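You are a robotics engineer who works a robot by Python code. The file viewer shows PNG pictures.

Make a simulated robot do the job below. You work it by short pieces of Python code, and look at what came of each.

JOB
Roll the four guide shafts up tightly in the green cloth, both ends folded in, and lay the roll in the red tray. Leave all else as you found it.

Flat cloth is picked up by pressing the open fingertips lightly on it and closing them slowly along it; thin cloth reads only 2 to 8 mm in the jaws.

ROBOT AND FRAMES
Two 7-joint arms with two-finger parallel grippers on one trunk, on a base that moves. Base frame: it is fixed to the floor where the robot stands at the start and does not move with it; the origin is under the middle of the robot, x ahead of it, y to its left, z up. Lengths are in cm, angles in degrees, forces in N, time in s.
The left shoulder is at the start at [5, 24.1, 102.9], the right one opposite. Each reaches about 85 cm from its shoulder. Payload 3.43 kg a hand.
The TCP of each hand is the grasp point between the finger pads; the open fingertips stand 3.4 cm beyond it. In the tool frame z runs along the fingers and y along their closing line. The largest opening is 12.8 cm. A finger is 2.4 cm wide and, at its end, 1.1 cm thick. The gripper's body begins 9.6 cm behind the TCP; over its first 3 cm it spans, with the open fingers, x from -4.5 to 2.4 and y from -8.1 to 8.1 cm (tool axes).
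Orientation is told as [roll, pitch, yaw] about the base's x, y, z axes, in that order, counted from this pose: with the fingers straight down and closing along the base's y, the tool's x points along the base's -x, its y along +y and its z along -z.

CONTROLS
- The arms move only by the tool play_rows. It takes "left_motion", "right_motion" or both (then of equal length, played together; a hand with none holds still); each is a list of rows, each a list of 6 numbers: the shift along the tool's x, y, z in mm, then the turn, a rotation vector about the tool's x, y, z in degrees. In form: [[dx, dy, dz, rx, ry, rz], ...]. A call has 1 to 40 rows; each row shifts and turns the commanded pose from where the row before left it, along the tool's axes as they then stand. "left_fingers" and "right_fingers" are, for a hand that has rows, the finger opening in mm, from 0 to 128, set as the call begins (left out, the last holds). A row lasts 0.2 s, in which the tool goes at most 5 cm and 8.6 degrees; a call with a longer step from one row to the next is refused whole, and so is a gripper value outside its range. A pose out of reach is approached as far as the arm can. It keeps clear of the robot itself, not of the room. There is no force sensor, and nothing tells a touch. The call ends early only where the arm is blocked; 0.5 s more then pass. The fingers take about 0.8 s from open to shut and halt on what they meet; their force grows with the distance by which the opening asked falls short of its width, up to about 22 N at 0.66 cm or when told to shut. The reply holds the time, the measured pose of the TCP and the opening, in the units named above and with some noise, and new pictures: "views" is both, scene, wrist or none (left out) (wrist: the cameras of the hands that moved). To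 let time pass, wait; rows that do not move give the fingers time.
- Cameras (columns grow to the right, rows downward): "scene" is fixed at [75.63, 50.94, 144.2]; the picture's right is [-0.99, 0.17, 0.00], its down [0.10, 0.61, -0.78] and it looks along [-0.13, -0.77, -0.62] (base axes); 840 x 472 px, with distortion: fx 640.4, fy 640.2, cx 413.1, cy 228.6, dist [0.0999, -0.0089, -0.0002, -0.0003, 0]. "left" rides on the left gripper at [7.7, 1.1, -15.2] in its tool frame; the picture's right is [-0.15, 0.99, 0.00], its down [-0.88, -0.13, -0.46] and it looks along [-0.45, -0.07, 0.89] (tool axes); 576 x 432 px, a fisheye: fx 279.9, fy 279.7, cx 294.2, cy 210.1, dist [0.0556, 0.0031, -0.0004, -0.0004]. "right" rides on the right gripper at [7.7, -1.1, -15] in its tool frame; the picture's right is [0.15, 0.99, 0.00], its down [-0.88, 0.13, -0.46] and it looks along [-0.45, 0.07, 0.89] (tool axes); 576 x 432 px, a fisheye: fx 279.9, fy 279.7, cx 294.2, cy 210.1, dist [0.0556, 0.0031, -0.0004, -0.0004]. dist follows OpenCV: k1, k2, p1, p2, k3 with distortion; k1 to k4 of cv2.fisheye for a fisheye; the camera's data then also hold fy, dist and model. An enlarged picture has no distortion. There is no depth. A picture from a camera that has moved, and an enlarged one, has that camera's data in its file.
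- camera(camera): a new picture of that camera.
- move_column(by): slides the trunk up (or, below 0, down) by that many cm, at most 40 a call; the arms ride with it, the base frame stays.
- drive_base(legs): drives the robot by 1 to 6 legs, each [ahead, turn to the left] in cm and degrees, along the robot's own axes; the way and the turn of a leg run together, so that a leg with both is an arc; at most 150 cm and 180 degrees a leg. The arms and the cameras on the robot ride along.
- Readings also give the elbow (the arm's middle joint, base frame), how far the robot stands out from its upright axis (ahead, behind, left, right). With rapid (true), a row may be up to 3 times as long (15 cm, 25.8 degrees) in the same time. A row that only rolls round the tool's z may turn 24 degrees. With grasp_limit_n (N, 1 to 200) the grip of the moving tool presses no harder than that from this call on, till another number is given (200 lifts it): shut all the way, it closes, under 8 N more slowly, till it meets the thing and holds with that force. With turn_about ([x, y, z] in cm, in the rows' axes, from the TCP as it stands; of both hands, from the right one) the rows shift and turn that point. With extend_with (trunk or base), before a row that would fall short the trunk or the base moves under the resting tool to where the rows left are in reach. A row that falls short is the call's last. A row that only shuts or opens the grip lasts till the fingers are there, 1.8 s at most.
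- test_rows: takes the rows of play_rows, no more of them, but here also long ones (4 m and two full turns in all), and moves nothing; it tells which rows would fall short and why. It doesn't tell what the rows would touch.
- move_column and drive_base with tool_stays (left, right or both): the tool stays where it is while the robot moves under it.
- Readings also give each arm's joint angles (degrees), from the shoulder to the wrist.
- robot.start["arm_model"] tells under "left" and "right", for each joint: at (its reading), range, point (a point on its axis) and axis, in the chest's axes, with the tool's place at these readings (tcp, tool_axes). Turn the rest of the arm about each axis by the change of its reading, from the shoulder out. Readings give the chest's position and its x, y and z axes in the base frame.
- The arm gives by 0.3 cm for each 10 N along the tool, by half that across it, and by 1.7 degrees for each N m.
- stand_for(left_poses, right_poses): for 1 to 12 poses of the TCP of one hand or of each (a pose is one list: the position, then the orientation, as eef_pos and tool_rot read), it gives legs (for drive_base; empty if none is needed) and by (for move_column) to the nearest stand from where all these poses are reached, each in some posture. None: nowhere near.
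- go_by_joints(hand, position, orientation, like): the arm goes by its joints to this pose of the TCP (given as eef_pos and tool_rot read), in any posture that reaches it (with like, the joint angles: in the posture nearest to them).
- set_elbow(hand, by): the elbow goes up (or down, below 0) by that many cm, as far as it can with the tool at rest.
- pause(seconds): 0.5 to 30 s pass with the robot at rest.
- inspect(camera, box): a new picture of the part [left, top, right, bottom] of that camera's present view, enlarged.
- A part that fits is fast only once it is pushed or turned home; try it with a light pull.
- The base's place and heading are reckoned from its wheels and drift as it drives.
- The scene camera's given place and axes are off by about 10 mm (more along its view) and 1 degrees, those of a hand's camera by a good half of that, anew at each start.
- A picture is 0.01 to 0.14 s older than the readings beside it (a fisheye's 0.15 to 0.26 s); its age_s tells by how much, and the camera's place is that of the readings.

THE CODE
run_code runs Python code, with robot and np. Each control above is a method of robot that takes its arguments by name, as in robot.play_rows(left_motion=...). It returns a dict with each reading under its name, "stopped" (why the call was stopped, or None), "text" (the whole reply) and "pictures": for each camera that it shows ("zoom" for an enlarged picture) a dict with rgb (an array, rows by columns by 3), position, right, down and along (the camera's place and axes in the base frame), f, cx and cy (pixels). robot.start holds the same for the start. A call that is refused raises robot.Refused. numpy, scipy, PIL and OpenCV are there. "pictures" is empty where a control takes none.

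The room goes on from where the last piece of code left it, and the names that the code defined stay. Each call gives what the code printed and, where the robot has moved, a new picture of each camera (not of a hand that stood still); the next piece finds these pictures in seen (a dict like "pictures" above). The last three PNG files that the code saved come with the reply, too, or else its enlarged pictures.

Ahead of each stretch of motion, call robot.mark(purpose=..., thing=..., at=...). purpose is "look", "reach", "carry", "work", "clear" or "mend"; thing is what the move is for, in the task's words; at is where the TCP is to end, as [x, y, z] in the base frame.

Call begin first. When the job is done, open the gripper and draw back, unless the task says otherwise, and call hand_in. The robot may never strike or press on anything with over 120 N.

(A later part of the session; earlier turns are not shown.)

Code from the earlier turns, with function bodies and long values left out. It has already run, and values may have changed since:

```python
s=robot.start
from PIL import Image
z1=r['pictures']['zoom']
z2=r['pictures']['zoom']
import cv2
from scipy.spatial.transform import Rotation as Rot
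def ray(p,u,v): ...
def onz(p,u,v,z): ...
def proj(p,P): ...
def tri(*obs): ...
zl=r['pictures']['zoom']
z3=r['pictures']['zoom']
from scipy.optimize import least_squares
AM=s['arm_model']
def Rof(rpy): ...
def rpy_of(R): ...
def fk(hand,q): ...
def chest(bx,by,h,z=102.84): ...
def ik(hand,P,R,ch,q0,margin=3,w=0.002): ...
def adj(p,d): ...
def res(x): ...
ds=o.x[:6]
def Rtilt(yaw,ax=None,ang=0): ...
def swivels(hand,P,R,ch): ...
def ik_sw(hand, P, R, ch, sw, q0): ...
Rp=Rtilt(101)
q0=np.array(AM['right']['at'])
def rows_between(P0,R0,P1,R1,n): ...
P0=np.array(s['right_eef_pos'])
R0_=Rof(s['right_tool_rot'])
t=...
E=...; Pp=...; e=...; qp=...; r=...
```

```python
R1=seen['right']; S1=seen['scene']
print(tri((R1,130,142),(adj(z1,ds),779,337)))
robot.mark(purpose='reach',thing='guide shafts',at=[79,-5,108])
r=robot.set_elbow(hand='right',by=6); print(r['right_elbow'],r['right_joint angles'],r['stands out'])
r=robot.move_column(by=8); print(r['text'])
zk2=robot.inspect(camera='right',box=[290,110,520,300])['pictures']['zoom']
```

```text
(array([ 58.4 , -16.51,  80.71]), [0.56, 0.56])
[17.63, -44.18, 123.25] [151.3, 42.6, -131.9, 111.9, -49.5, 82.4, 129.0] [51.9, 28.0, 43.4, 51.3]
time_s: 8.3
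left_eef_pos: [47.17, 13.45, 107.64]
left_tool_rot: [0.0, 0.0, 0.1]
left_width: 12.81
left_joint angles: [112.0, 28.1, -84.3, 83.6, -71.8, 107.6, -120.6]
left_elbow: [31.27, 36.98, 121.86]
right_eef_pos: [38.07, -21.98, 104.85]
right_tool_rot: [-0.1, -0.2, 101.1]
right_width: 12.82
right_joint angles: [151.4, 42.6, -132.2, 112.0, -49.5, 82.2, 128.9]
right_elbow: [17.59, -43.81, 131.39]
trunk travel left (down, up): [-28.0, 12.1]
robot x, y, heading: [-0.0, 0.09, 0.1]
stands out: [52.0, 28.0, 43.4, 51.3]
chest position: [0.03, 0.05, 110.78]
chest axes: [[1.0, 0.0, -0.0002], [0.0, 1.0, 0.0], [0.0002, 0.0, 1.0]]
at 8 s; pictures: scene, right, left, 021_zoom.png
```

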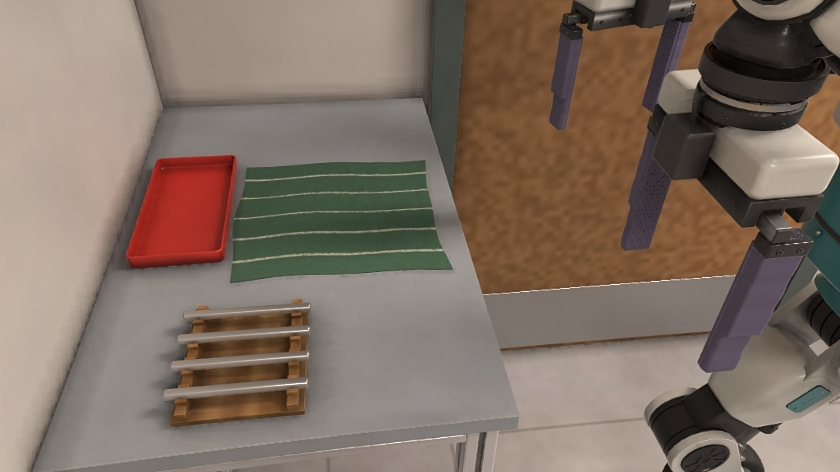

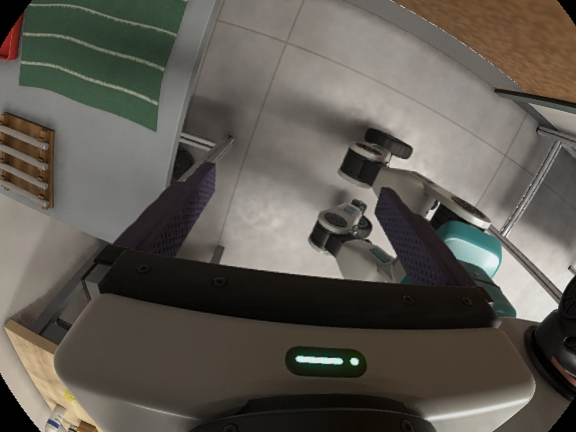

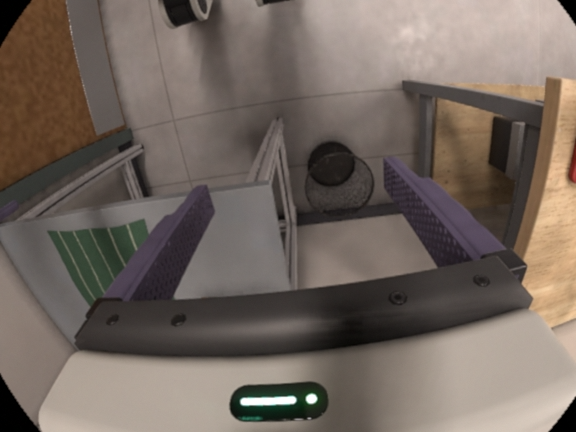

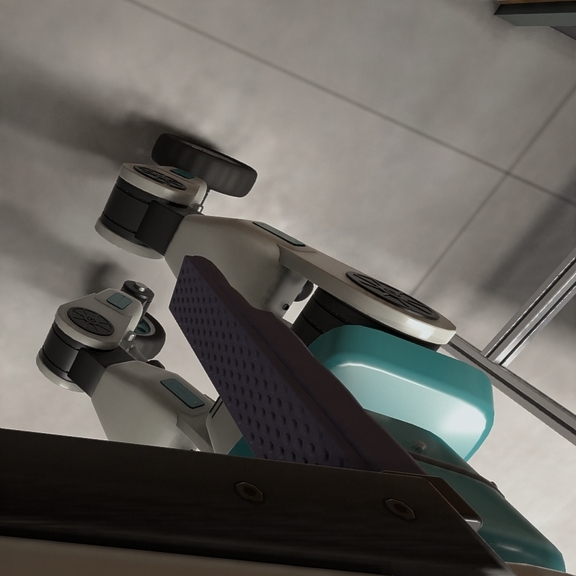

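```python
R2=seen['right']; L2=seen['left']; S2=seen['scene']
r=robot.drive_base(legs=[[4,-17],[27.3,4]]); print(r['text'])
```

```text
time_s: 11.5
left_eef_pos: [79.75, -5.25, 107.77]
left_tool_rot: [0.0, -0.1, -13.0]
left_width: 12.81
left_joint angles: [112.0, 28.0, -84.3, 83.5, -71.8, 107.6, -120.6]
left_elbow: [69.22, 21.18, 121.77]
right_eef_pos: [62.71, -37.75, 105.03]
right_tool_rot: [0.0, -0.2, 88.1]
right_width: 12.82
right_joint angles: [151.5, 42.7, -132.1, 112.0, -49.5, 82.4, 128.9]
right_elbow: [38.06, -54.59, 130.98]
trunk travel left (down, up): [-28.0, 12.1]
robot x, y, heading: [30.89, -8.16, -12.8]
stands out: [51.9, 28.0, 43.4, 51.3]
chest position: [30.66, -7.73, 110.86]
chest axes: [[0.9744, -0.2246, -0.0002], [0.2246, 0.9744, 0.0], [0.0002, 0.0, 1.0]]
at 11 s; pictures: scene, right, left
```

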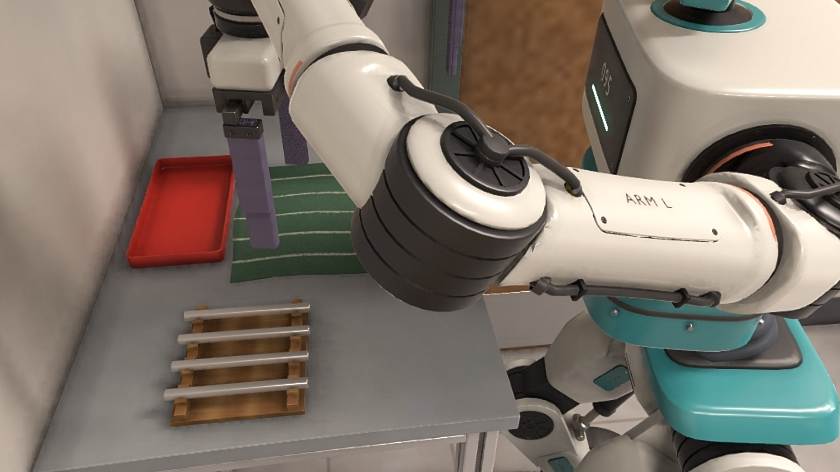

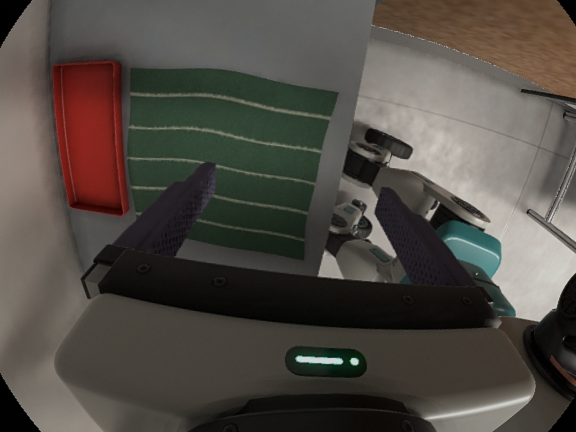

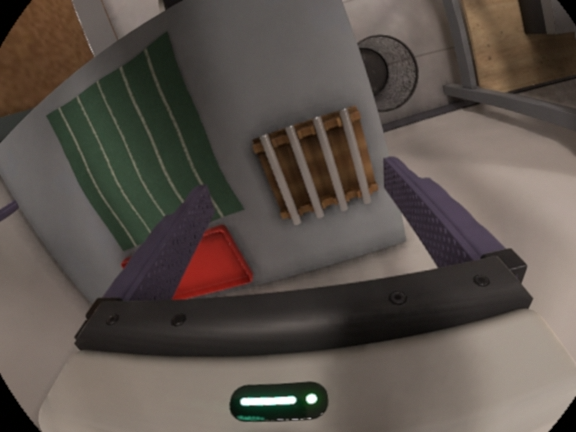

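```python
R3=seen['right']; L3=seen['left']; S3=seen['scene']; st3=r
l_rack=robot.inspect(camera='left',box=[240,90,400,240])['pictures']['zoom']
l_cloth=robot.inspect(camera='left',box=[40,20,260,260])['pictures']['zoom']
r_cloth=robot.inspect(camera='right',box=[110,40,360,280])['pictures']['zoom']
```

```text
at 11 s; pictures: 025_zoom.png, 026_zoom.png, 027_zoom.png
```

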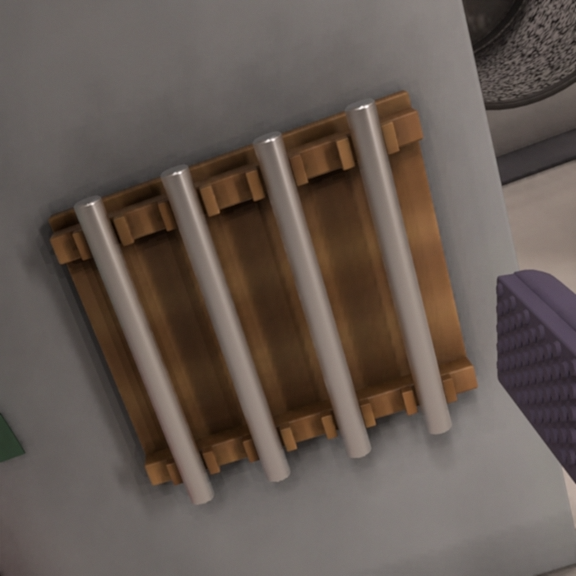

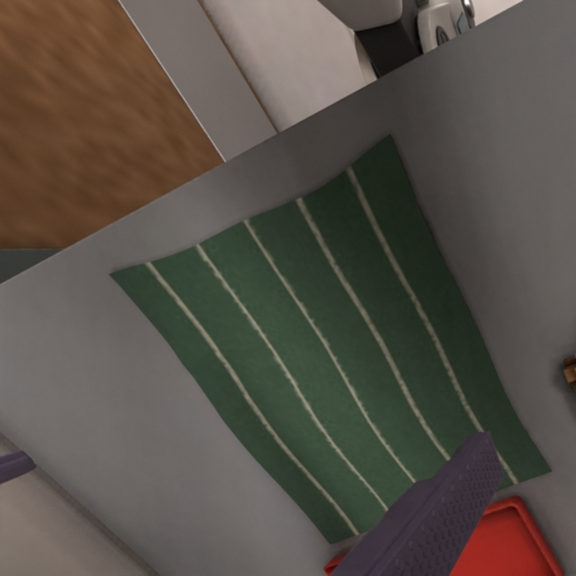

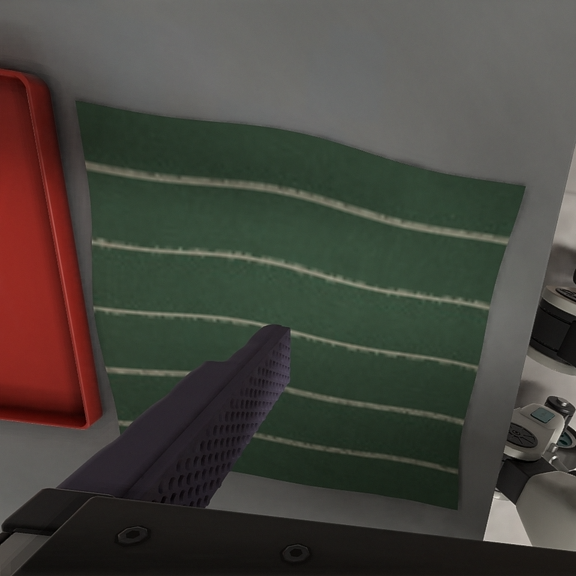

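```python
lf1=robot.inspect(camera='left',box=[160,150,256,246])['pictures']['zoom']
lf2=robot.inspect(camera='left',box=[340,125,436,221])['pictures']['zoom']
rf1=robot.inspect(camera='right',box=[160,130,256,226])['pictures']['zoom']
rf2=robot.inspect(camera='right',box=[335,155,431,251])['pictures']['zoom']
from PIL import ImageDraw
def tool_pts(st,h,pts): return np.array(st[h+'_eef_pos'])+np.array(pts)@Rof(st[h+'_tool_rot']).T
ims=[]
for p,h,sg in [(lf1,'left',-1),(lf2,'left',1),(rf1,'right',-1),(rf2,'right',1)]:
    im=Image.fromarray(p['rgb']).copy(); d=ImageDraw.Draw(im)
    uv=proj(p,tool_pts(st3,h,[[1.2,sg*6.4,3.4],[-1.2,sg*6.4,3.4],[-1.2,sg*6.4,0],[1.2,sg*6.4,0],[1.2,sg*7.5,3.4]]))
    print(uv.round(0).tolist())
    for u,v in uv: d.ellipse([u-3,v-3,u+3,v+3],outline='yellow')
    ims.append(np.array(im))
Image.fromarray(np.hstack(ims[:2])).save('lf.png'); Image.fromarray(np.hstack(ims[2:])).save('rf.png')
```

```text
[[297.0, 215.0], [347.0, 373.0], [274.0, 505.0], [211.0, 327.0], [217.0, 226.0]]
[[232.0, 230.0], [232.0, 396.0], [315.0, 508.0], [321.0, 318.0], [317.0, 218.0]]
[[298.0, 214.0], [298.0, 385.0], [211.0, 504.0], [205.0, 308.0], [210.0, 201.0]]
[[278.0, 205.0], [227.0, 364.0], [302.0, 501.0], [368.0, 321.0], [359.0, 217.0]]
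at 11 s; pictures: lf.png, rf.png
```

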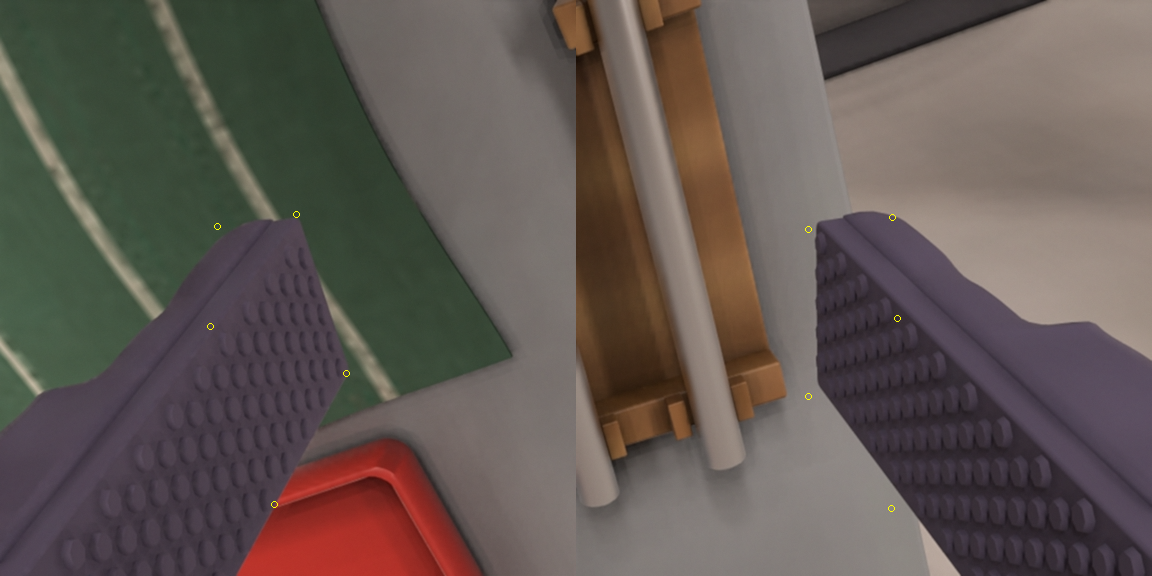

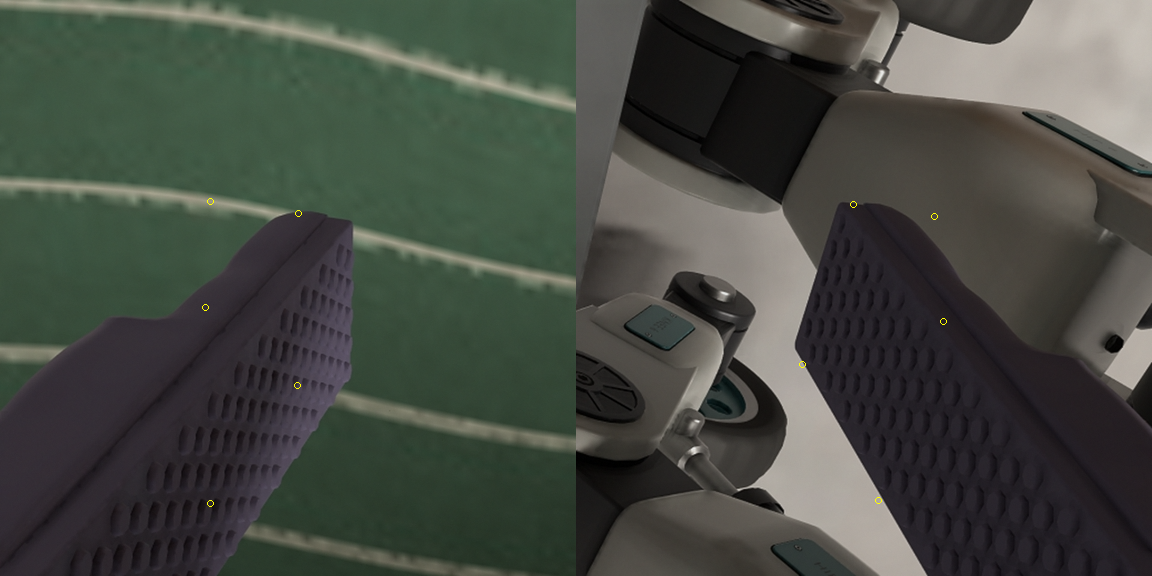

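```python
CAL={'scene':np.zeros(6),'left':np.zeros(6),'right':np.zeros(6)}
def cor(p,cam,d=None,odo=None):
    d=CAL[cam] if d is None else d
    A=np.array([p['right'],p['down'],p['along']],float).T
    q=dict(p); pos=np.array(p['position'])+A@d[:3]; B=A@Rot.from_rotvec(np.radians(d[3:])).as_matrix()
    if odo is not None:
        Rz=Rot.from_euler('z',odo[2],degrees=True).as_matrix(); pos=Rz@pos+[odo[0],odo[1],0]; B=Rz@B
    q['position']=pos; q['right'],q['down'],q['along']=B.T
    return q
OBS=[]  # (point name, picture, cam, old?, u, v, sigma px)
def ob(n,p,cam,u,v,sg=1.5,old=False): OBS.append((n,p,cam,old,u,v,sg))
for n,a,b,c in [('A',(716,91),(110,274),(525,185)),('B',(779,337),(391,134),(458,510)),('C',(280,367),(552,470),None),('D',(317,109),(332,544),(76,99)),
  ('n1',(717,119),(148,263),(508,241)),('n2',(722,157),(198,245),(489,307)),('n3',(732,200),(246,221),(477,368)),('n4',(740,245),(299,199),(463,422)),('n5',(757,293),(349,168),(459,470)),
  ('f1',(314,138),(357,534),(86,165)),('f2',(304,179),None,(92,242)),('f3',(289,224),None,(95,310)),('f4',(287,270),None,(107,370)),('f5',(286,321),(516,483),(119,423))]:
    ob(n,z1,'scene',*a)
    if b: ob(n,l_cloth,'left',*b)
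    if c: ob(n,r_cloth,'right',*c)
ob('C',l_rack,'left',24,453); ob('C',lf1,'left',512,356,2)
ob('A',zl,'left',205,90,old=True); ob('B',zl,'left',365,73,old=True); ob('T',zl,'left',513,34,old=True); ob('T',z3,'scene',591,240,3)
ob('B',R1,'right',130,142,1,old=True); ob('B',R2,'right',156,131,1,old=True); ob('C',R2,'right',19,86,1,old=True)
for i,(a,b,c,d) in enumerate(zip([(88,204),(176,172),(267,139),(360,106)],[(591,83),(591,151),(589,226),(587,305)],[(203,497),(277,474),(359,451),(440,427)],[(227,106),(212,176),(194,255),(175,336)])):
    ob('sn%d'%i,l_rack,'left',*a,2); ob('sn%d'%i,z2,'scene',*b,2); ob('sf%d'%i,l_rack,'left',*c,3); ob('sf%d'%i,z2,'scene',*d,3)
TIPS=[]
for p,h,sg,uv in [(lf1,'left',-1,[(299,219),(346,374)]),(lf2,'left',1,[(242,223),(242,382)]),(rf1,'right',-1,[(352,221),(350,378)]),(rf2,'right',1,[(264,204),(220,348)])]:
    TIPS.append((p,h,tool_pts(st3,h,[[1.17,sg*6.4,3.4],[-1.17,sg*6.4,3.4]]),np.array(uv,float)))
FLAT=set(['A','B','C','D']+['n%d'%i for i in range(1,6)]+['f%d'%i for i in range(1,6)])
def bundle(x0=None):
    names=sorted(set(o[0] for o in OBS))
    init=[tri(*[(cor(p,c),u,v) for n,p,c,old,u,v,sg in OBS if n==m])[0] for m in names]
    def res(x):
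        D={'scene':x[:6],'left':x[6:12],'right':x[12:18]}; odo=x[18:21]; H=x[21]; P=dict(zip(names,x[22:].reshape(-1,3))); out=[]
        cache={}
        for n,p,c,old,u,v,sg in OBS:
            if id(p) not in cache: cache[id(p)]=cor(p,c,D[c],odo if old else None)
            out+=list((proj(cache[id(p)],P[n])[0]-[u,v])/sg)
        for p,h,W,uv in TIPS: out+=list(((proj(cor(p,h,D[h]),W)-uv)/4).ravel())
        out+=[(P[n][2]-H)/0.15 for n in names if n in FLAT]
        return np.r_[out,x[:3]/1.0,x[3:6]/1.0,x[6:9]/0.5,x[9:12]/0.5,x[12:15]/0.5,x[15:18]/0.5,odo/[0.7,0.7,0.5]]
    o=least_squares(res,np.r_[CAL['scene'],CAL['left'],CAL['right'],0,0,0,80.5,np.ravel(init)])
    x=o.x; CAL.update(scene=x[:6],left=x[6:12],right=x[12:18])
    cov=np.linalg.inv(o.jac.T@o.jac)
    print('rms',np.sqrt(np.mean(o.fun**2)),'max',np.abs(o.fun).max(),'H',x[21],'+-',np.sqrt(cov[21,21]),'odo',x[18:21]); print(CAL)
    return dict(zip(names,x[22:].reshape(-1,3))),x[21]
PT,Hc=bundle()
for n,v in PT.items(): print(n,v)
```

```text
rms 0.5424971772767024 max 2.9116903452235112 H 81.56426305709095 +- 0.2091456599595324 odo [ 0.44  0.34 -0.33]
{'scene': array([-0.93, -0.13,  2.91, -0.21,  0.3 , -1.05]), 'left': array([ 0.05, -0.03,  0.14, -0.19, -0.34,  0.61]), 'right': array([-0.3 ,  0.46, -1.28,  0.83,  0.02,  0.07])}
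A [ 57.74 -44.82  81.56]
B [ 58.8  -16.53  81.52]
C [ 89.28 -18.23  81.48]
D [ 88.22 -46.52  81.5 ]
T [56.38  7.92 81.2 ]
f1 [ 88.23 -42.6   81.56]
f2 [ 88.75 -37.4   81.59]
f3 [ 89.49 -32.22  81.6 ]
f4 [ 89.37 -27.22  81.63]
f5 [ 89.18 -22.3   81.57]
n1 [ 58.34 -40.98  81.59]
n2 [ 58.91 -35.97  81.6 ]
n3 [ 59.1  -30.87  81.58]
n4 [ 59.52 -25.8   81.59]
n5 [ 59.31 -20.82  81.52]
sf0 [ 93.74 -10.39  83.94]
sf1 [93.94 -6.64 83.85]
sf2 [94.17 -2.61 83.9 ]
sf3 [94.36  1.26 84.01]
sn0 [78.84 -9.61 83.9 ]
sn1 [79.   -5.71 83.95]
sn2 [79.21 -1.82 83.91]
sn3 [79.42  2.02 83.95]
at 11 s; pictures: none, as the robot has not moved
```

```python
from scipy.interpolate import PchipInterpolator
from scipy.spatial.transform import Slerp
ST=dict(st3); CMD={}
def sync(h): CMD[h]=(np.array(ST[h+'_eef_pos'],float),Rof(ST[h+'_tool_rot']))
sync('left');sync('right')
def ang(Ra,Rb): return np.degrees(np.linalg.norm(Rot.from_matrix(Ra.T@Rb).as_rotvec()))
def curve(h,wps,start=None):
    P0,R0=start or CMD[h]; Ps=[P0];Rs=[R0]
    for w in wps:
        if isinstance(w,tuple): Ps.append(np.array(w[0],float));Rs.append(w[1])
        else: Ps.append(np.array(w,float));Rs.append(Rs[-1])
    d=[max(np.linalg.norm(Ps[i+1]-Ps[i]),ang(Rs[i],Rs[i+1])*0.45,1e-4) for i in range(len(Ps)-1)]
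    u=np.r_[0,np.cumsum(d)]; L=u[-1]; u=u/L
    fp=PchipInterpolator(u,np.array(Ps)); fr=Slerp(u,Rot.from_matrix(np.array(Rs)))
    return (lambda t:(fp(t),fr(min(max(t,0),1)).as_matrix())),L
def ease(n,a=0.3):
    t=(np.arange(n)+0.5)/n; v=np.minimum(1,np.minimum(t,1-t)/a) if a>0 else np.ones(n)
    return np.cumsum(v)/v.sum()
def to_rows(h,poses,start=None):
    P,R=start or CMD[h]; rows=[]
    for P1,R1 in poses:
        rows.append([float(v) for v in np.r_[10*R.T@(P1-P),np.degrees(Rot.from_matrix(R.T@R1).as_rotvec())]]); P,R=np.array(P1),R1
    return rows
def rows_ok(rows):
    a=np.array(rows); roll=np.linalg.norm(a[:,[0,1,2,3,4]],axis=1)<1e-6
    return np.linalg.norm(a[:,:3],axis=1).max()<49 and np.linalg.norm(a[:,3:],axis=1).max()<8.5
def report(r,hs):
    for h in hs:
        e=np.array(r[h+'_eef_pos'])-CMD[h][0]
        print(h,'pos',r[h+'_eef_pos'],'err',e,'rot',r[h+'_tool_rot'],'aerr %.1f'%ang(Rof(r[h+'_tool_rot']),CMD[h][1]),'w',r[h+'_width'],'elb',r[h+'_elbow'],'q',r[h+'_joint angles'])
    print('  t',r['time_s'],'chest',r['chest position'],'stopped',r['stopped'])
def play(poses,fingers=None,test=False,**kw):
    args={}
    for h in poses:
        args[h+'_motion']=to_rows(h,poses[h])
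    if test: 
        t=robot.test_rows(**args); print(t['text']); return t
    for h,f in (fingers or {}).items(): args[h+'_fingers']=float(f*10)
    r=robot.play_rows(**args,**kw); ST.update({k:v for k,v in r.items() if k!='pictures'})
    for h in poses: CMD[h]=(np.array(poses[h][-1][0],float),poses[h][-1][1])
    report(r,poses)
    if r['stopped'] or 'short' in r['text']: print(r['text']); raise RuntimeError('stopped')
    return r
def go(left=None,right=None,v=2.5,n=None,a=0.3,hold=0,lf=None,rf=None,**kw):
    cs={h:curve(h,w) for h,w in (('left',left),('right',right)) if w is not None}
    n=n or max(2,int(np.ceil(max(c[1] for c in cs.values())/v/(1-a))))
    while True:
        poses={h:[c[0](t) for t in ease(n,a)] for h,c in cs.items()}
        if all(rows_ok(to_rows(h,poses[h])) for h in poses): break
        n+=1
    for h in poses: poses[h]+= [poses[h][-1]]*hold
    f={h:x for h,x in (('left',lf),('right',rf)) if x is not None}
    return play(poses,f,**kw)
def grip(left=None,right=None,n=1,**kw):
    f={h:x for h,x in (('left',left),('right',right)) if x is not None}
    return play({h:[CMD[h]]*n for h in f},f,**kw)
def mark(p,t,at): robot.mark(purpose=p,thing=t,at=[round(float(v),1) for v in at])
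print('dia',28/l_rack['f']*((PT['sn3']-l_rack['position'])@np.array(l_rack['along'])))
SH=[(PT['sn%d'%i]+PT['sf%d'%i])/2 for i in range(4)]; print(SH)
RS=Rtilt(-3)
mark('reach','guide shaft',[SH[0][0],SH[0][1],86.8])
r=go(left=[([SH[0][0]-1,SH[0][1]+0.7,97],Rtilt(-5)),([SH[0][0],SH[0][1],91],RS)],lf=3.0)
```

```text
dia 1.117023151000101
[array([ 86.29, -10.  ,  83.92]), array([86.47, -6.18, 83.9 ]), array([86.69, -2.22, 83.91]), array([86.89,  1.64, 83.98])]
left pos [86.28, -9.9, 91.03] err [-0.01  0.1   0.03] rot [0.1, -0.2, -3.2] aerr 0.3 w 2.99 elb [71.87, 16.45, 114.95] q [98.0, 19.7, -96.0, 72.1, -82.0, 89.1, -118.2]
  t 13.9 chest [30.7, -7.73, 110.84] stopped None
at 14 s; pictures: scene, left
```

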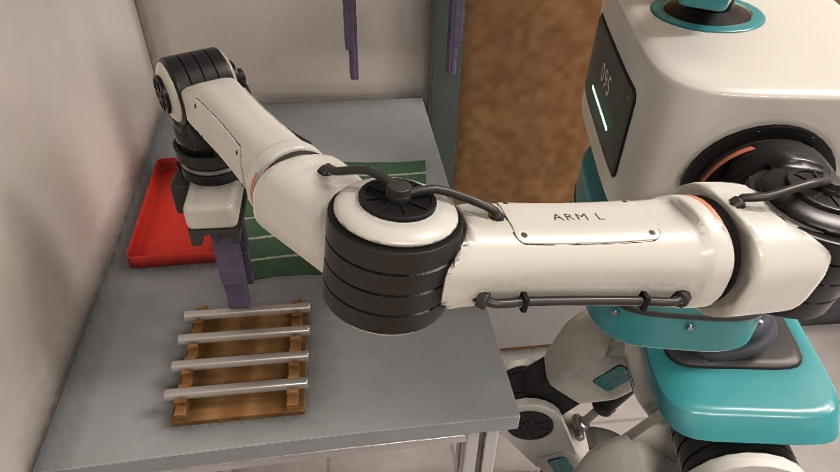

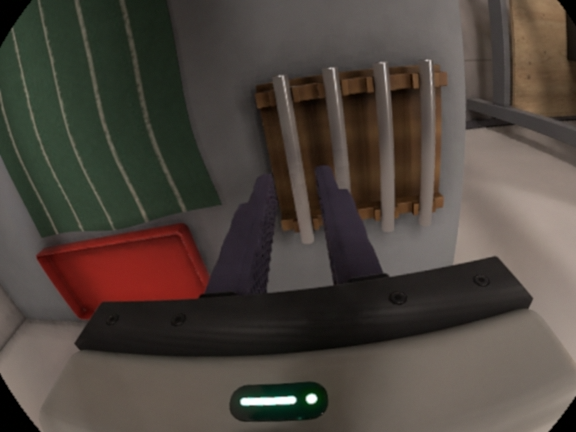

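```python
L4=seen['left']
l4=robot.inspect(camera='left',box=[250,50,450,250])['pictures']['zoom']
l4b=robot.inspect(camera='left',box=[30,130,250,330])['pictures']['zoom']
def overlay(p,cam,pts,name,rad=3,scale=1):
    im=Image.fromarray(p['rgb']).copy()
    if scale!=1: im=im.resize((im.width*scale,im.height*scale),Image.BICUBIC)
    d=ImageDraw.Draw(im); uv=proj(cor(p,cam),pts)
    for u,v in (uv+0.5)*scale-0.5: d.ellipse([u-rad,v-rad,u+rad,v+rad],outline='yellow')
    im.save(name); return uv
print(overlay(l4,'left',[PT[k+str(i)] for k in ('sn','sf') for i in range(4)],'a.png').round(0))
print(overlay(l4b,'left',[PT[k] for k in ['C','D','f1','f2','f3','f4','f5']],'b.png').round(0))
```

```text
[[ 84. 138.]
 [215. 112.]
 [350.  87.]
 [489.  62.]
 [153. 552.]
 [248. 538.]
 [352. 525.]
 [455. 512.]]
[[527. 230.]
 [ 92. 301.]
 [145. 291.]
 [225. 283.]
 [308. 278.]
 [383. 261.]
 [460. 242.]]
at 14 s; pictures: a.png, b.png
```

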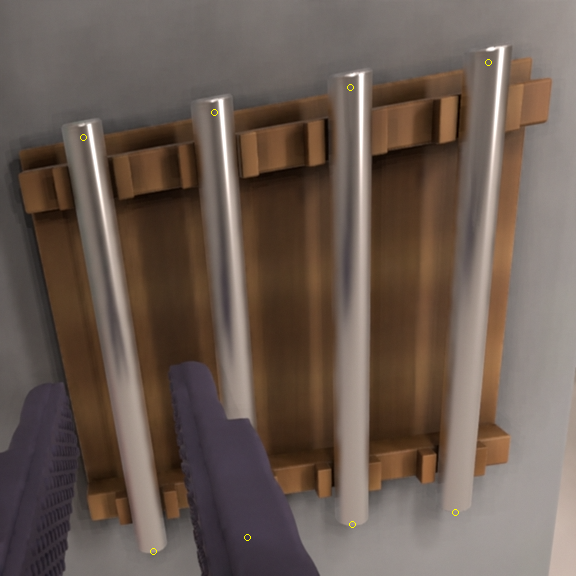

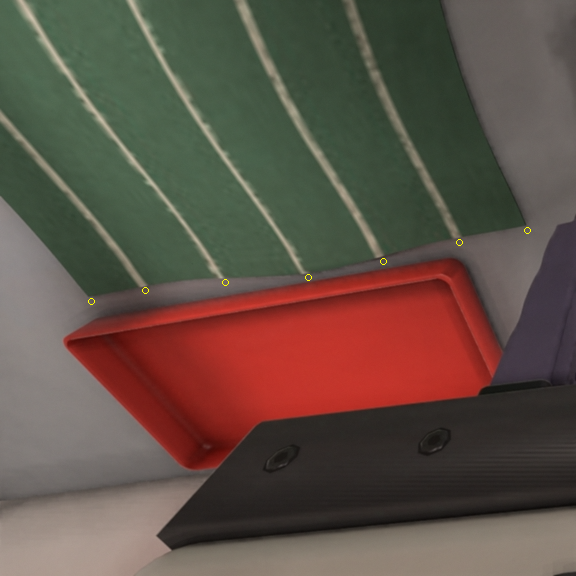

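```python
for i,uv in enumerate([(82,125),(212,100),(350,75),(491,51)]): ob('sn%d'%i,l4,'left',*uv,2.5)
for i,uv in [(0,(151,545)),(2,(352,516)),(3,(457,505))]: ob('sf%d'%i,l4,'left',*uv,3)
for n,uv in dict(C=(525,224),D=(92,296),f1=(144,287),f2=(223,278),f3=(306,273),f4=(380,257),f5=(458,238)).items(): ob(n,l4b,'left',*uv)
PT,Hc=bundle()
for n,v in PT.items(): print(n,v)
SH=[(PT['sn%d'%i]+PT['sf%d'%i])/2 for i in range(4)]; print(SH)
c=cor(l4,'left'); print('dia',np.linalg.norm(onz(c,331,120,SH[2][2])-onz(c,371,118,SH[2][2])))
```

```text
rms 0.6038514506750196 max 3.228492841950038 H 81.63056270109132 +- 0.14481380339280636 odo [ 0.49  0.28 -0.39]
{'scene': array([-1.01, -0.13,  3.23, -0.12,  0.49, -1.37]), 'left': array([ 0.14,  0.2 ,  0.24,  0.46, -0.58,  0.44]), 'right': array([-0.52,  0.45, -1.29,  0.78,  0.61,  0.  ])}
A [ 57.55 -44.87  81.7 ]
B [ 58.54 -16.63  81.61]
C [ 88.94 -18.19  81.49]
D [ 87.94 -46.36  81.48]
T [56.14  7.8  81.42]
f1 [ 87.94 -42.47  81.6 ]
f2 [ 88.41 -37.3   81.62]
f3 [ 89.13 -32.14  81.62]
f4 [ 89.01 -27.19  81.66]
f5 [ 88.82 -22.25  81.59]
n1 [ 58.13 -41.04  81.72]
n2 [ 58.69 -36.04  81.72]
n3 [ 58.86 -30.95  81.7 ]
n4 [ 59.27 -25.88  81.69]
n5 [ 59.05 -20.91  81.62]
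sf0 [ 93.38 -10.4   83.88]
sf1 [93.57 -6.62 83.87]
sf2 [93.77 -2.63 83.84]
sf3 [93.97  1.23 83.98]
sn0 [78.54 -9.58 84.04]
sn1 [78.71 -5.75 84.03]
sn2 [78.91 -1.85 84.02]
sn3 [79.13  1.99 84.07]
[array([85.96, -9.99, 83.96]), array([86.14, -6.19, 83.95]), array([86.34, -2.24, 83.93]), array([86.55,  1.61, 84.03])]
dia 1.1598998170969999
at 14 s; pictures: none, as the robot has not moved
```

```python
def ortho(p,cam,z,xr=(54,106),yr=(-52,-12),sc=18,grid=True):
    # top view: up = +x, left = +y
    xs=xr[1]-(np.arange(int((xr[1]-xr[0])*sc))+0.5)/sc; ys=yr[1]-(np.arange(int((yr[1]-yr[0])*sc))+0.5)/sc
    Xg,Yg=np.meshgrid(xs,ys,indexing='ij'); W=np.stack([Xg,Yg,np.full_like(Xg,z)],-1).reshape(-1,3)
    c=cor(p,cam); q=(W-c['position'])@np.array([c['right'],c['down'],c['along']]).T
    a=q[:,0]/q[:,2]; b=q[:,1]/q[:,2]; rr=np.hypot(a,b)+1e-9
    if c.get('model')=='fisheye':
        th=np.arctan(rr); k=c['dist']; sca=th*(1+k[0]*th**2+k[1]*th**4+k[2]*th**6+k[3]*th**8)/rr
    elif c.get('model')=='radial': k=c['dist']; sca=1+k[0]*rr**2+k[1]*rr**4
    else: sca=1
    u=(a*sca*c['f']+c['cx']); v=(b*sca*c.get('fy',c['f'])+c['cy']); u[q[:,2]<=0]=-9
    im=cv2.remap(p['rgb'],u.reshape(Xg.shape).astype('f4'),v.reshape(Xg.shape).astype('f4'),cv2.INTER_CUBIC)
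    im=Image.fromarray(im); d=ImageDraw.Draw(im)
    if grid:
        for x in range(int(np.ceil(xr[0]/2)*2),int(xr[1])+1,2):
            d.text((1,(xr[1]-x)*sc-5),str(x),fill='yellow')
            for y in range(int(np.ceil(yr[0]/2)*2),int(yr[1])+1,2):
                uu,vv=(yr[1]-y)*sc,(xr[1]-x)*sc; d.point([(uu,vv),(uu-1,vv),(uu,vv-1),(uu-1,vv-1)],fill='yellow')
        for y in range(int(np.ceil(yr[0]/2)*2),int(yr[1])+1,2): d.text(((yr[1]-y)*sc-9,1),str(y),fill='yellow')
    return np.array(im)
def save(name,*ims): 
    hmax=max(i.shape[0] for i in ims); Image.fromarray(np.hstack([np.pad(i,((0,hmax-i.shape[0]),(0,0),(0,0))) for i in ims])).save(name)
save('o.png',ortho(l_cloth,'left',81.6,(54,94),(-50,-12),16),ortho(r_cloth,'right',81.6,(54,94),(-50,-12),16))
ZG=86.85
r=go(left=[[SH[0][0],SH[0][1],ZG]],v=1.5)
r=grip(left=0)
mark('carry','guide shaft',[73.9,-30.8,85.2])
r=go(left=[[SH[0][0],SH[0][1],ZG+3]],v=1.5)
```

```text
left pos [85.9, -9.93, 86.81] err [-0.06  0.06 -0.04] rot [0.1, -0.2, -3.3] aerr 0.4 w 2.99 elb [71.81, 16.75, 112.64] q [94.2, 20.4, -97.6, 73.9, -84.7, 85.1, -117.2]
  t 15.2 chest [30.69, -7.74, 110.84] stopped None
left pos [85.91, -9.94, 86.81] err [-0.05  0.05 -0.04] rot [0.0, -0.2, -2.9] aerr 0.2 w 1.16 elb [71.81, 16.75, 112.64] q [94.2, 20.4, -97.6, 73.9, -84.7, 85.1, -116.7]
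  t 15.9 chest [30.69, -7.74, 110.84] stopped None
left pos [85.89, -9.99, 89.8] err [-0.07  0.   -0.05] rot [0.0, -0.2, -2.9] aerr 0.2 w 1.15 elb [71.95, 16.19, 114.36] q [97.7, 20.2, -97.7, 73.7, -81.8, 87.2, -117.0]
  t 17.0 chest [30.68, -7.72, 110.73] stopped None
at 17 s; pictures: scene, left, o.png
```

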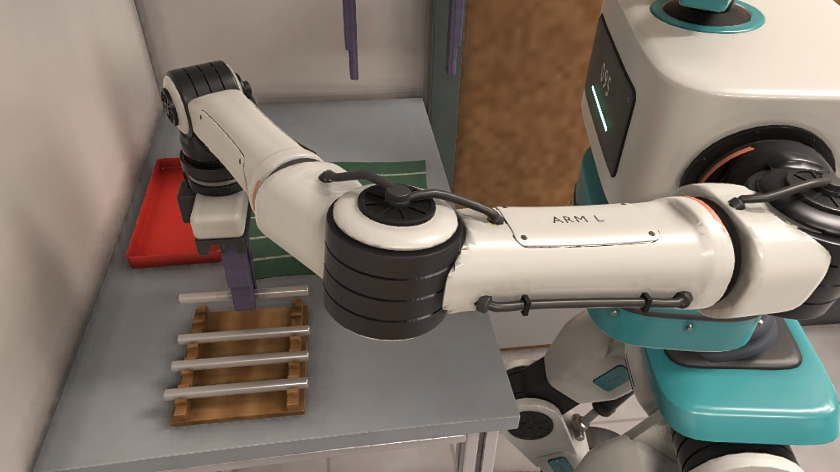

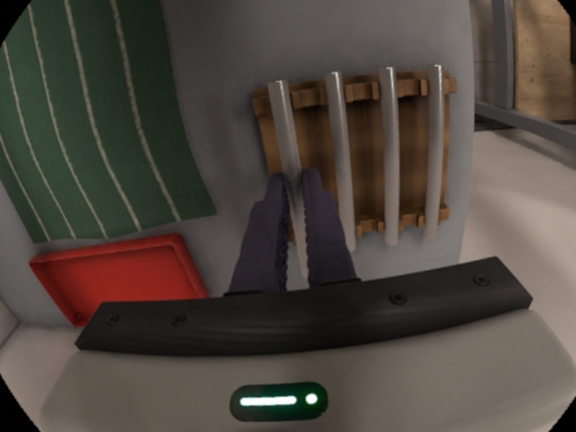

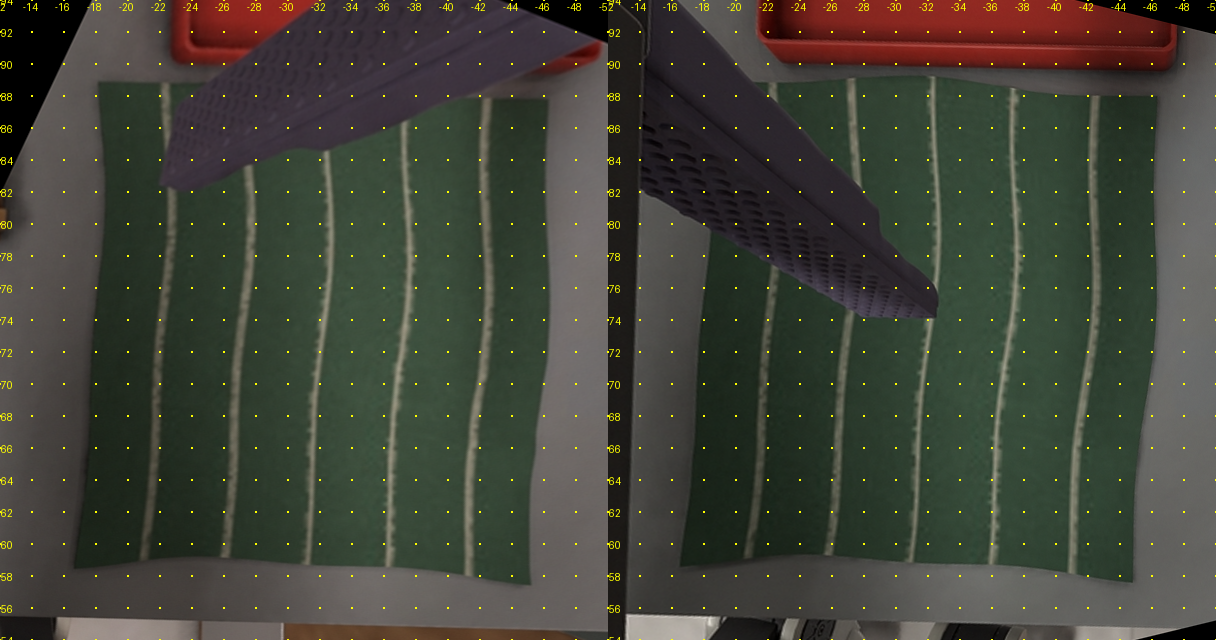

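```python
XC=73.9
YS=[-32.0,-29.2,-26.4,-23.6]
def xc(y): return XC+(y+27.8)*np.tan(np.radians(3))
sync('right'); RP=Rtilt(87)
wl=[[80,-20,89.6],[xc(YS[0]),YS[0],86.3]]; wr=[([54,-38.5,101],RP)]
go(left=wl,right=wr,test=True,v=2.5)
```

```text
every row is in reach
at 17 s; pictures: scene
```

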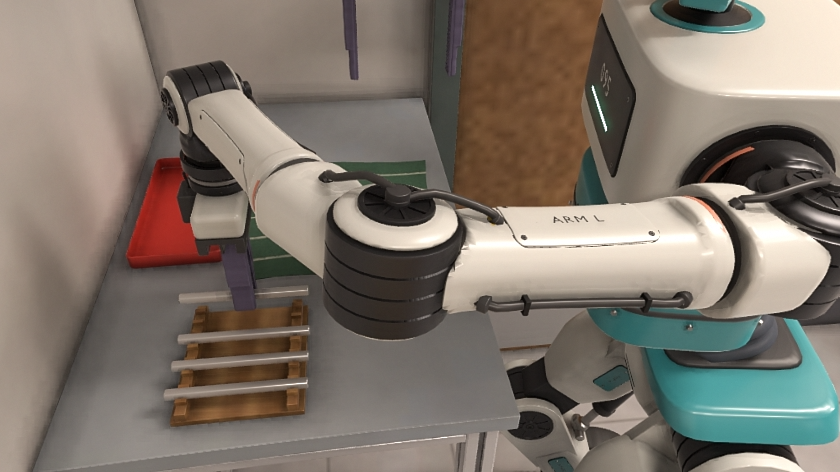

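```python
def chest_now(): return np.array(ST['chest position'],float),np.array(ST['chest axes'],float).T
print(chest_now()[1])
def sim(hand,q,poses,ch=None):
    c,Rc=ch or chest_now(); q=np.array(q,float); rg=np.array(AM[hand]['range']); Es=[]
    for P,R in poses:
        Pl=Rc.T@(P-c); Rl=Rc.T@R
        for it in range(4):
            p,r_,_=fk(hand,q); e=np.r_[Pl-p,Rot.from_matrix(Rl@r_.T).as_rotvec()*20]
            J=np.zeros((6,7))
            for j in range(7):
                dq=q.copy(); dq[j]+=0.1; p2,r2,_=fk(hand,dq); J[:,j]=np.r_[p2-p,Rot.from_matrix(r2@r_.T).as_rotvec()*20]/0.1
            free=np.ones(7,bool)
            for k in range(3):
                d=np.zeros(7); d[free]=J[:,free].T@np.linalg.solve(J[:,free]@J[:,free].T+1e-4*np.eye(6),e)
                bad=((q+d>rg[:,1]-2)&(d>0))|((q+d<rg[:,0]+2)&(d<0))
                if not bad.any(): break
                free&=~bad
            q=q+d
        Es.append(fk(hand,q)[2][3]@Rc.T+c)
    return q,np.array(Es)
def samp(h,w,n=20,start=None):
    c,L=curve(h,w,start); return [c(t) for t in np.linspace(0,1,n+1)[1:]]
q,E=sim('left',st3['left_joint angles'],samp('left',[([86.29,-10,91],RS)],start=(np.array(st3['left_eef_pos']),Rof(st3['left_tool_rot'])))); print(q,E[-1])
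q,E=sim('right',ST['right_joint angles'],samp('right',wr)); print(q,E[-1],E[:,1].min())
q,E=sim('right',ST['right_joint angles'],samp('right',wr+[[60.5,-41,85]],30)); print(q,E[-1],E[:,1].min())
```

```text
[[ 0.97  0.22  0.  ]
 [-0.22  0.97  0.  ]
 [-0.    0.    1.  ]]
[  96.41   19.71  -93.23   71.87  -83.95   90.87 -117.99] [ 71.82  16.34 113.94]
[ 160.97   56.4  -137.43  132.41  -53.92   82.13  137.81] [ 31.67 -58.42 127.54] -58.41714944966995
[ 131.83   50.3  -144.82  125.16  -78.84   59.89  139.34] [ 41.03 -58.57 123.31] -59.49179960847879
at 17 s; pictures: none, as the robot has not moved
```

```python
wr=[([55,-34,101],RP)]
q,E=sim('right',ST['right_joint angles'],samp('right',wr)); print(q,E[-1],E[:,1].min())
t=go(left=wl,right=wr,test=True,v=2.5)
if 'every row' in t['text'] and E[:,1].min()>-57.5:
    r=go(left=wl,right=wr,v=2.5,rf=3.2)
```

```text
[ 157.36   46.53 -132.62  131.91  -49.58   75.45  142.9 ] [ 34.93 -55.49 130.88] -55.487526956627725
every row is in reach
left pos [73.46, -32.1, 86.31] err [-0.22 -0.1   0.01] rot [0.0, -0.2, -2.9] aerr 0.2 w 1.15 elb [66.71, -2.9, 112.01] q [92.9, -17.5, -97.6, 50.6, -82.6, 85.2, -102.2]
right pos [55.06, -34.04, 101.01] err [ 0.06 -0.04  0.01] rot [0.1, 0.0, 87.1] aerr 0.1 w 3.22 elb [36.69, -57.92, 127.86] q [146.7, 51.4, -120.8, 132.0, -54.4, 81.9, 148.5]
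  t 20.3 chest [30.62, -7.7, 110.89] stopped None
at 20 s; pictures: scene, right, left
```

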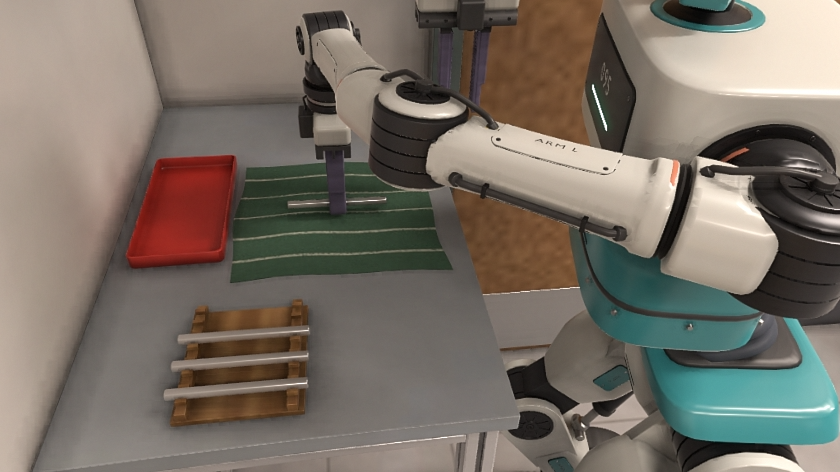

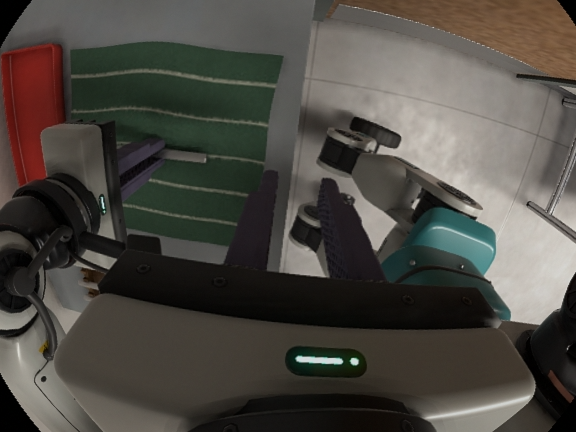

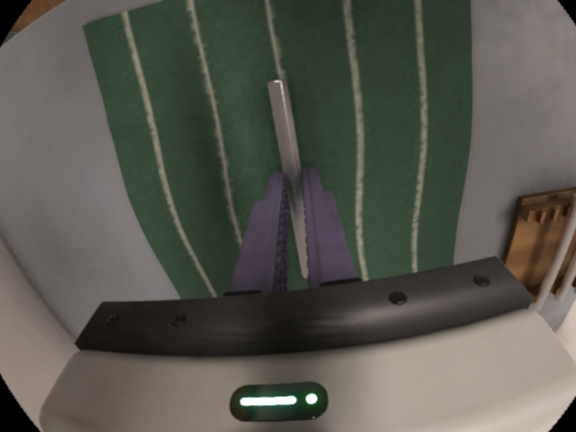

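```python
sync('left'); sync('right')
r=go(left=[([xc(YS[0]),YS[0],84.9],RS)],n=5,hold=1)
print(r['text'])
zz=robot.inspect(camera='scene',box=[270,170,410,249])['pictures']['zoom']
```

```text
left pos [73.87, -31.87, 85.62] err [0.19 0.13 0.72] rot [0.0, 0.2, -3.1] aerr 0.2 w 1.15 elb [66.53, -2.87, 111.55] q [91.9, -17.8, -98.0, 49.1, -82.8, 84.8, -103.8]
  t 21.6 chest [30.63, -7.76, 110.94] stopped None
time_s: 21.6
left_eef_pos: [73.87, -31.87, 85.62]
left_tool_rot: [0.0, 0.2, -3.1]
left_width: 1.15
left_joint angles: [91.9, -17.8, -98.0, 49.1, -82.8, 84.8, -103.8]
left_elbow: [66.53, -2.87, 111.55]
right_eef_pos: [54.91, -33.98, 101.01]
right_tool_rot: [0.1, 0.0, 87.1]
right_width: 3.22
right_joint angles: [146.7, 51.4, -120.8, 132.0, -54.5, 81.8, 148.5]
right_elbow: [36.65, -57.75, 127.92]
left joints allow a turn about the tool's z of: [60.0, -100.0]
trunk travel left (down, up): [-28.0, 12.1]
robot x, y, heading: [30.94, -8.17, -12.8]
stands out: [52.3, 28.0, 30.5, 54.1]
chest position: [30.63, -7.76, 110.94]
chest axes: [[0.9745, -0.2246, 0.0009], [0.2246, 0.9745, -0.0003], [-0.0008, 0.0005, 1.0]]
at 22 s; pictures: scene, left, 046_zoom.png
```

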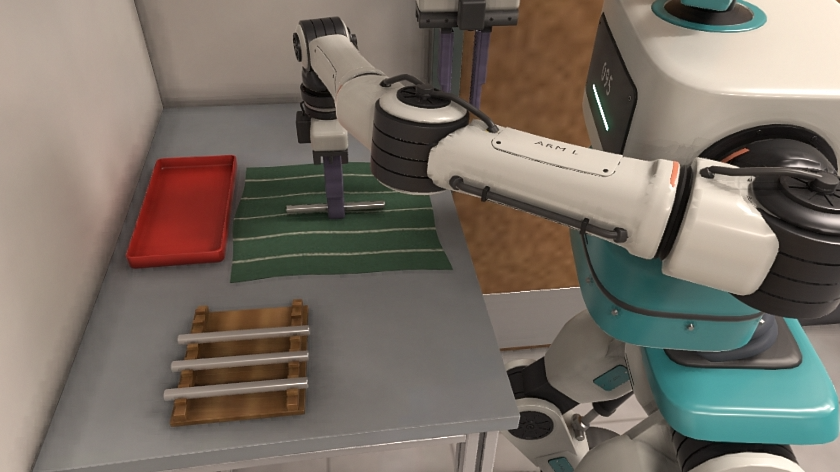

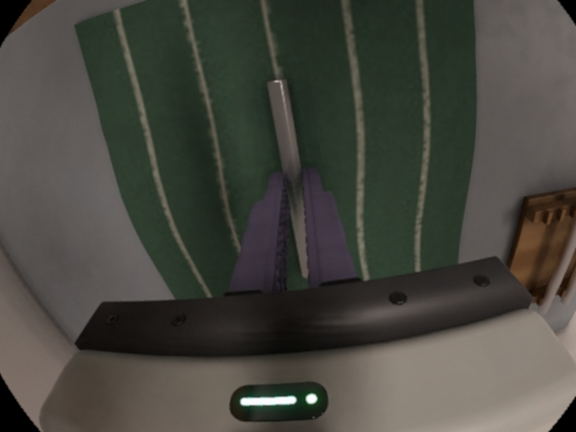

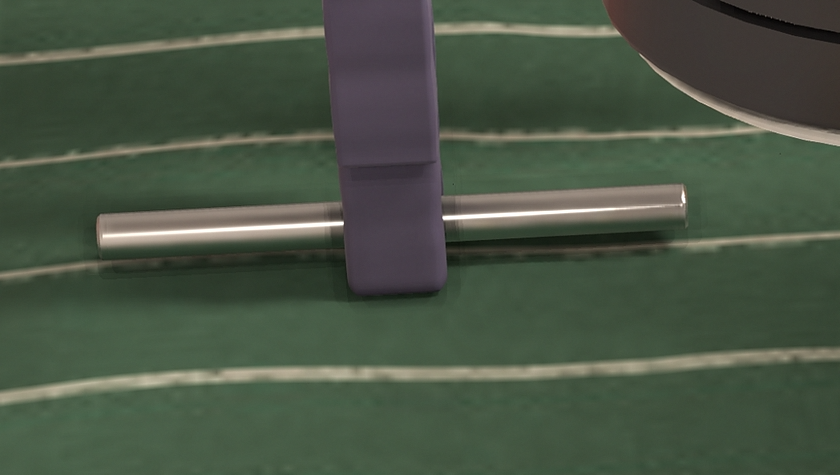

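```python
r=go(left=[[xc(YS[0]),YS[0],85.65]],n=2)
```

```text
left pos [73.88, -31.84, 85.65] err [0.2  0.16 0.  ] rot [0.1, 0.3, -3.1] aerr 0.3 w 1.15 elb [66.22, -3.02, 111.81] q [92.1, -17.7, -97.8, 49.3, -82.6, 85.1, -103.8]
  t 22.3 chest [30.73, -7.76, 110.86] stopped None
at 22 s; pictures: scene
```

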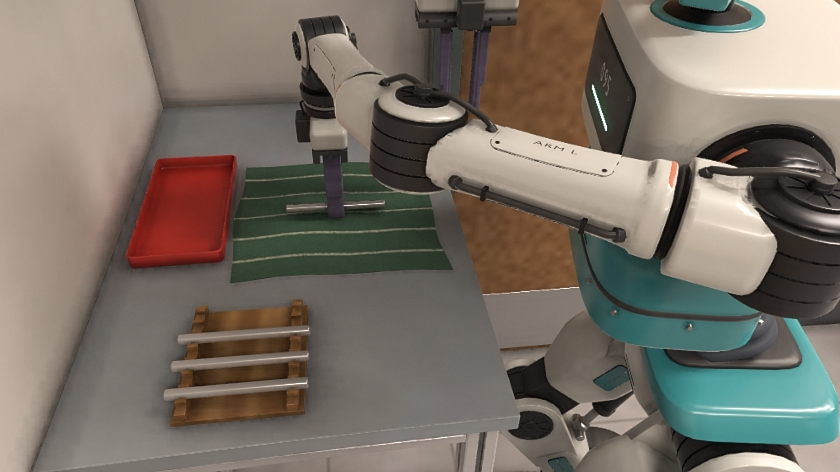

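```python
mark('clear','guide shaft',[xc(YS[0]),YS[0],88])
r=go(left=[[xc(YS[0]),YS[0],85.8]],n=2,hold=2,lf=1.6)
mark('reach','guide shaft',[SH[1][0],SH[1][1],87.35])
r=go(left=[[xc(YS[0]),YS[0],88.3]],n=4)
Lp=robot.camera(camera='left')['pictures']['left']
r=go(left=[[80,-19,91],[SH[1][0]-0.3,SH[1][1]-0.3,90.5],[SH[1][0],SH[1][1],89.3]],v=3,lf=3.0)
save('a.png',Lp['rgb'])
```

```text
left pos [73.85, -31.94, 85.78] err [ 0.17  0.06 -0.02] rot [0.1, 0.3, -3.1] aerr 0.3 w 1.63 elb [66.46, -3.22, 111.59] q [92.2, -17.7, -97.8, 49.2, -82.6, 85.1, -103.8]
  t 23.7 chest [30.71, -7.75, 110.88] stopped None
left pos [74.02, -31.86, 88.34] err [0.34 0.14 0.04] rot [0.0, 0.3, -3.1] aerr 0.3 w 1.63 elb [66.82, -2.74, 113.03] q [94.8, -17.6, -96.1, 49.1, -81.4, 87.4, -104.0]
  t 24.8 chest [30.71, -7.75, 110.88] stopped None
left pos [86.44, -6.07, 89.39] err [0.3  0.12 0.09] rot [0.1, 0.3, -3.2] aerr 0.4 w 3.04 elb [71.4, 19.79, 114.19] q [97.0, 26.0, -97.5, 77.0, -82.6, 87.4, -119.8]
  t 28.1 chest [30.72, -7.74, 110.82] stopped None
at 28 s; pictures: scene, left, a.png
```

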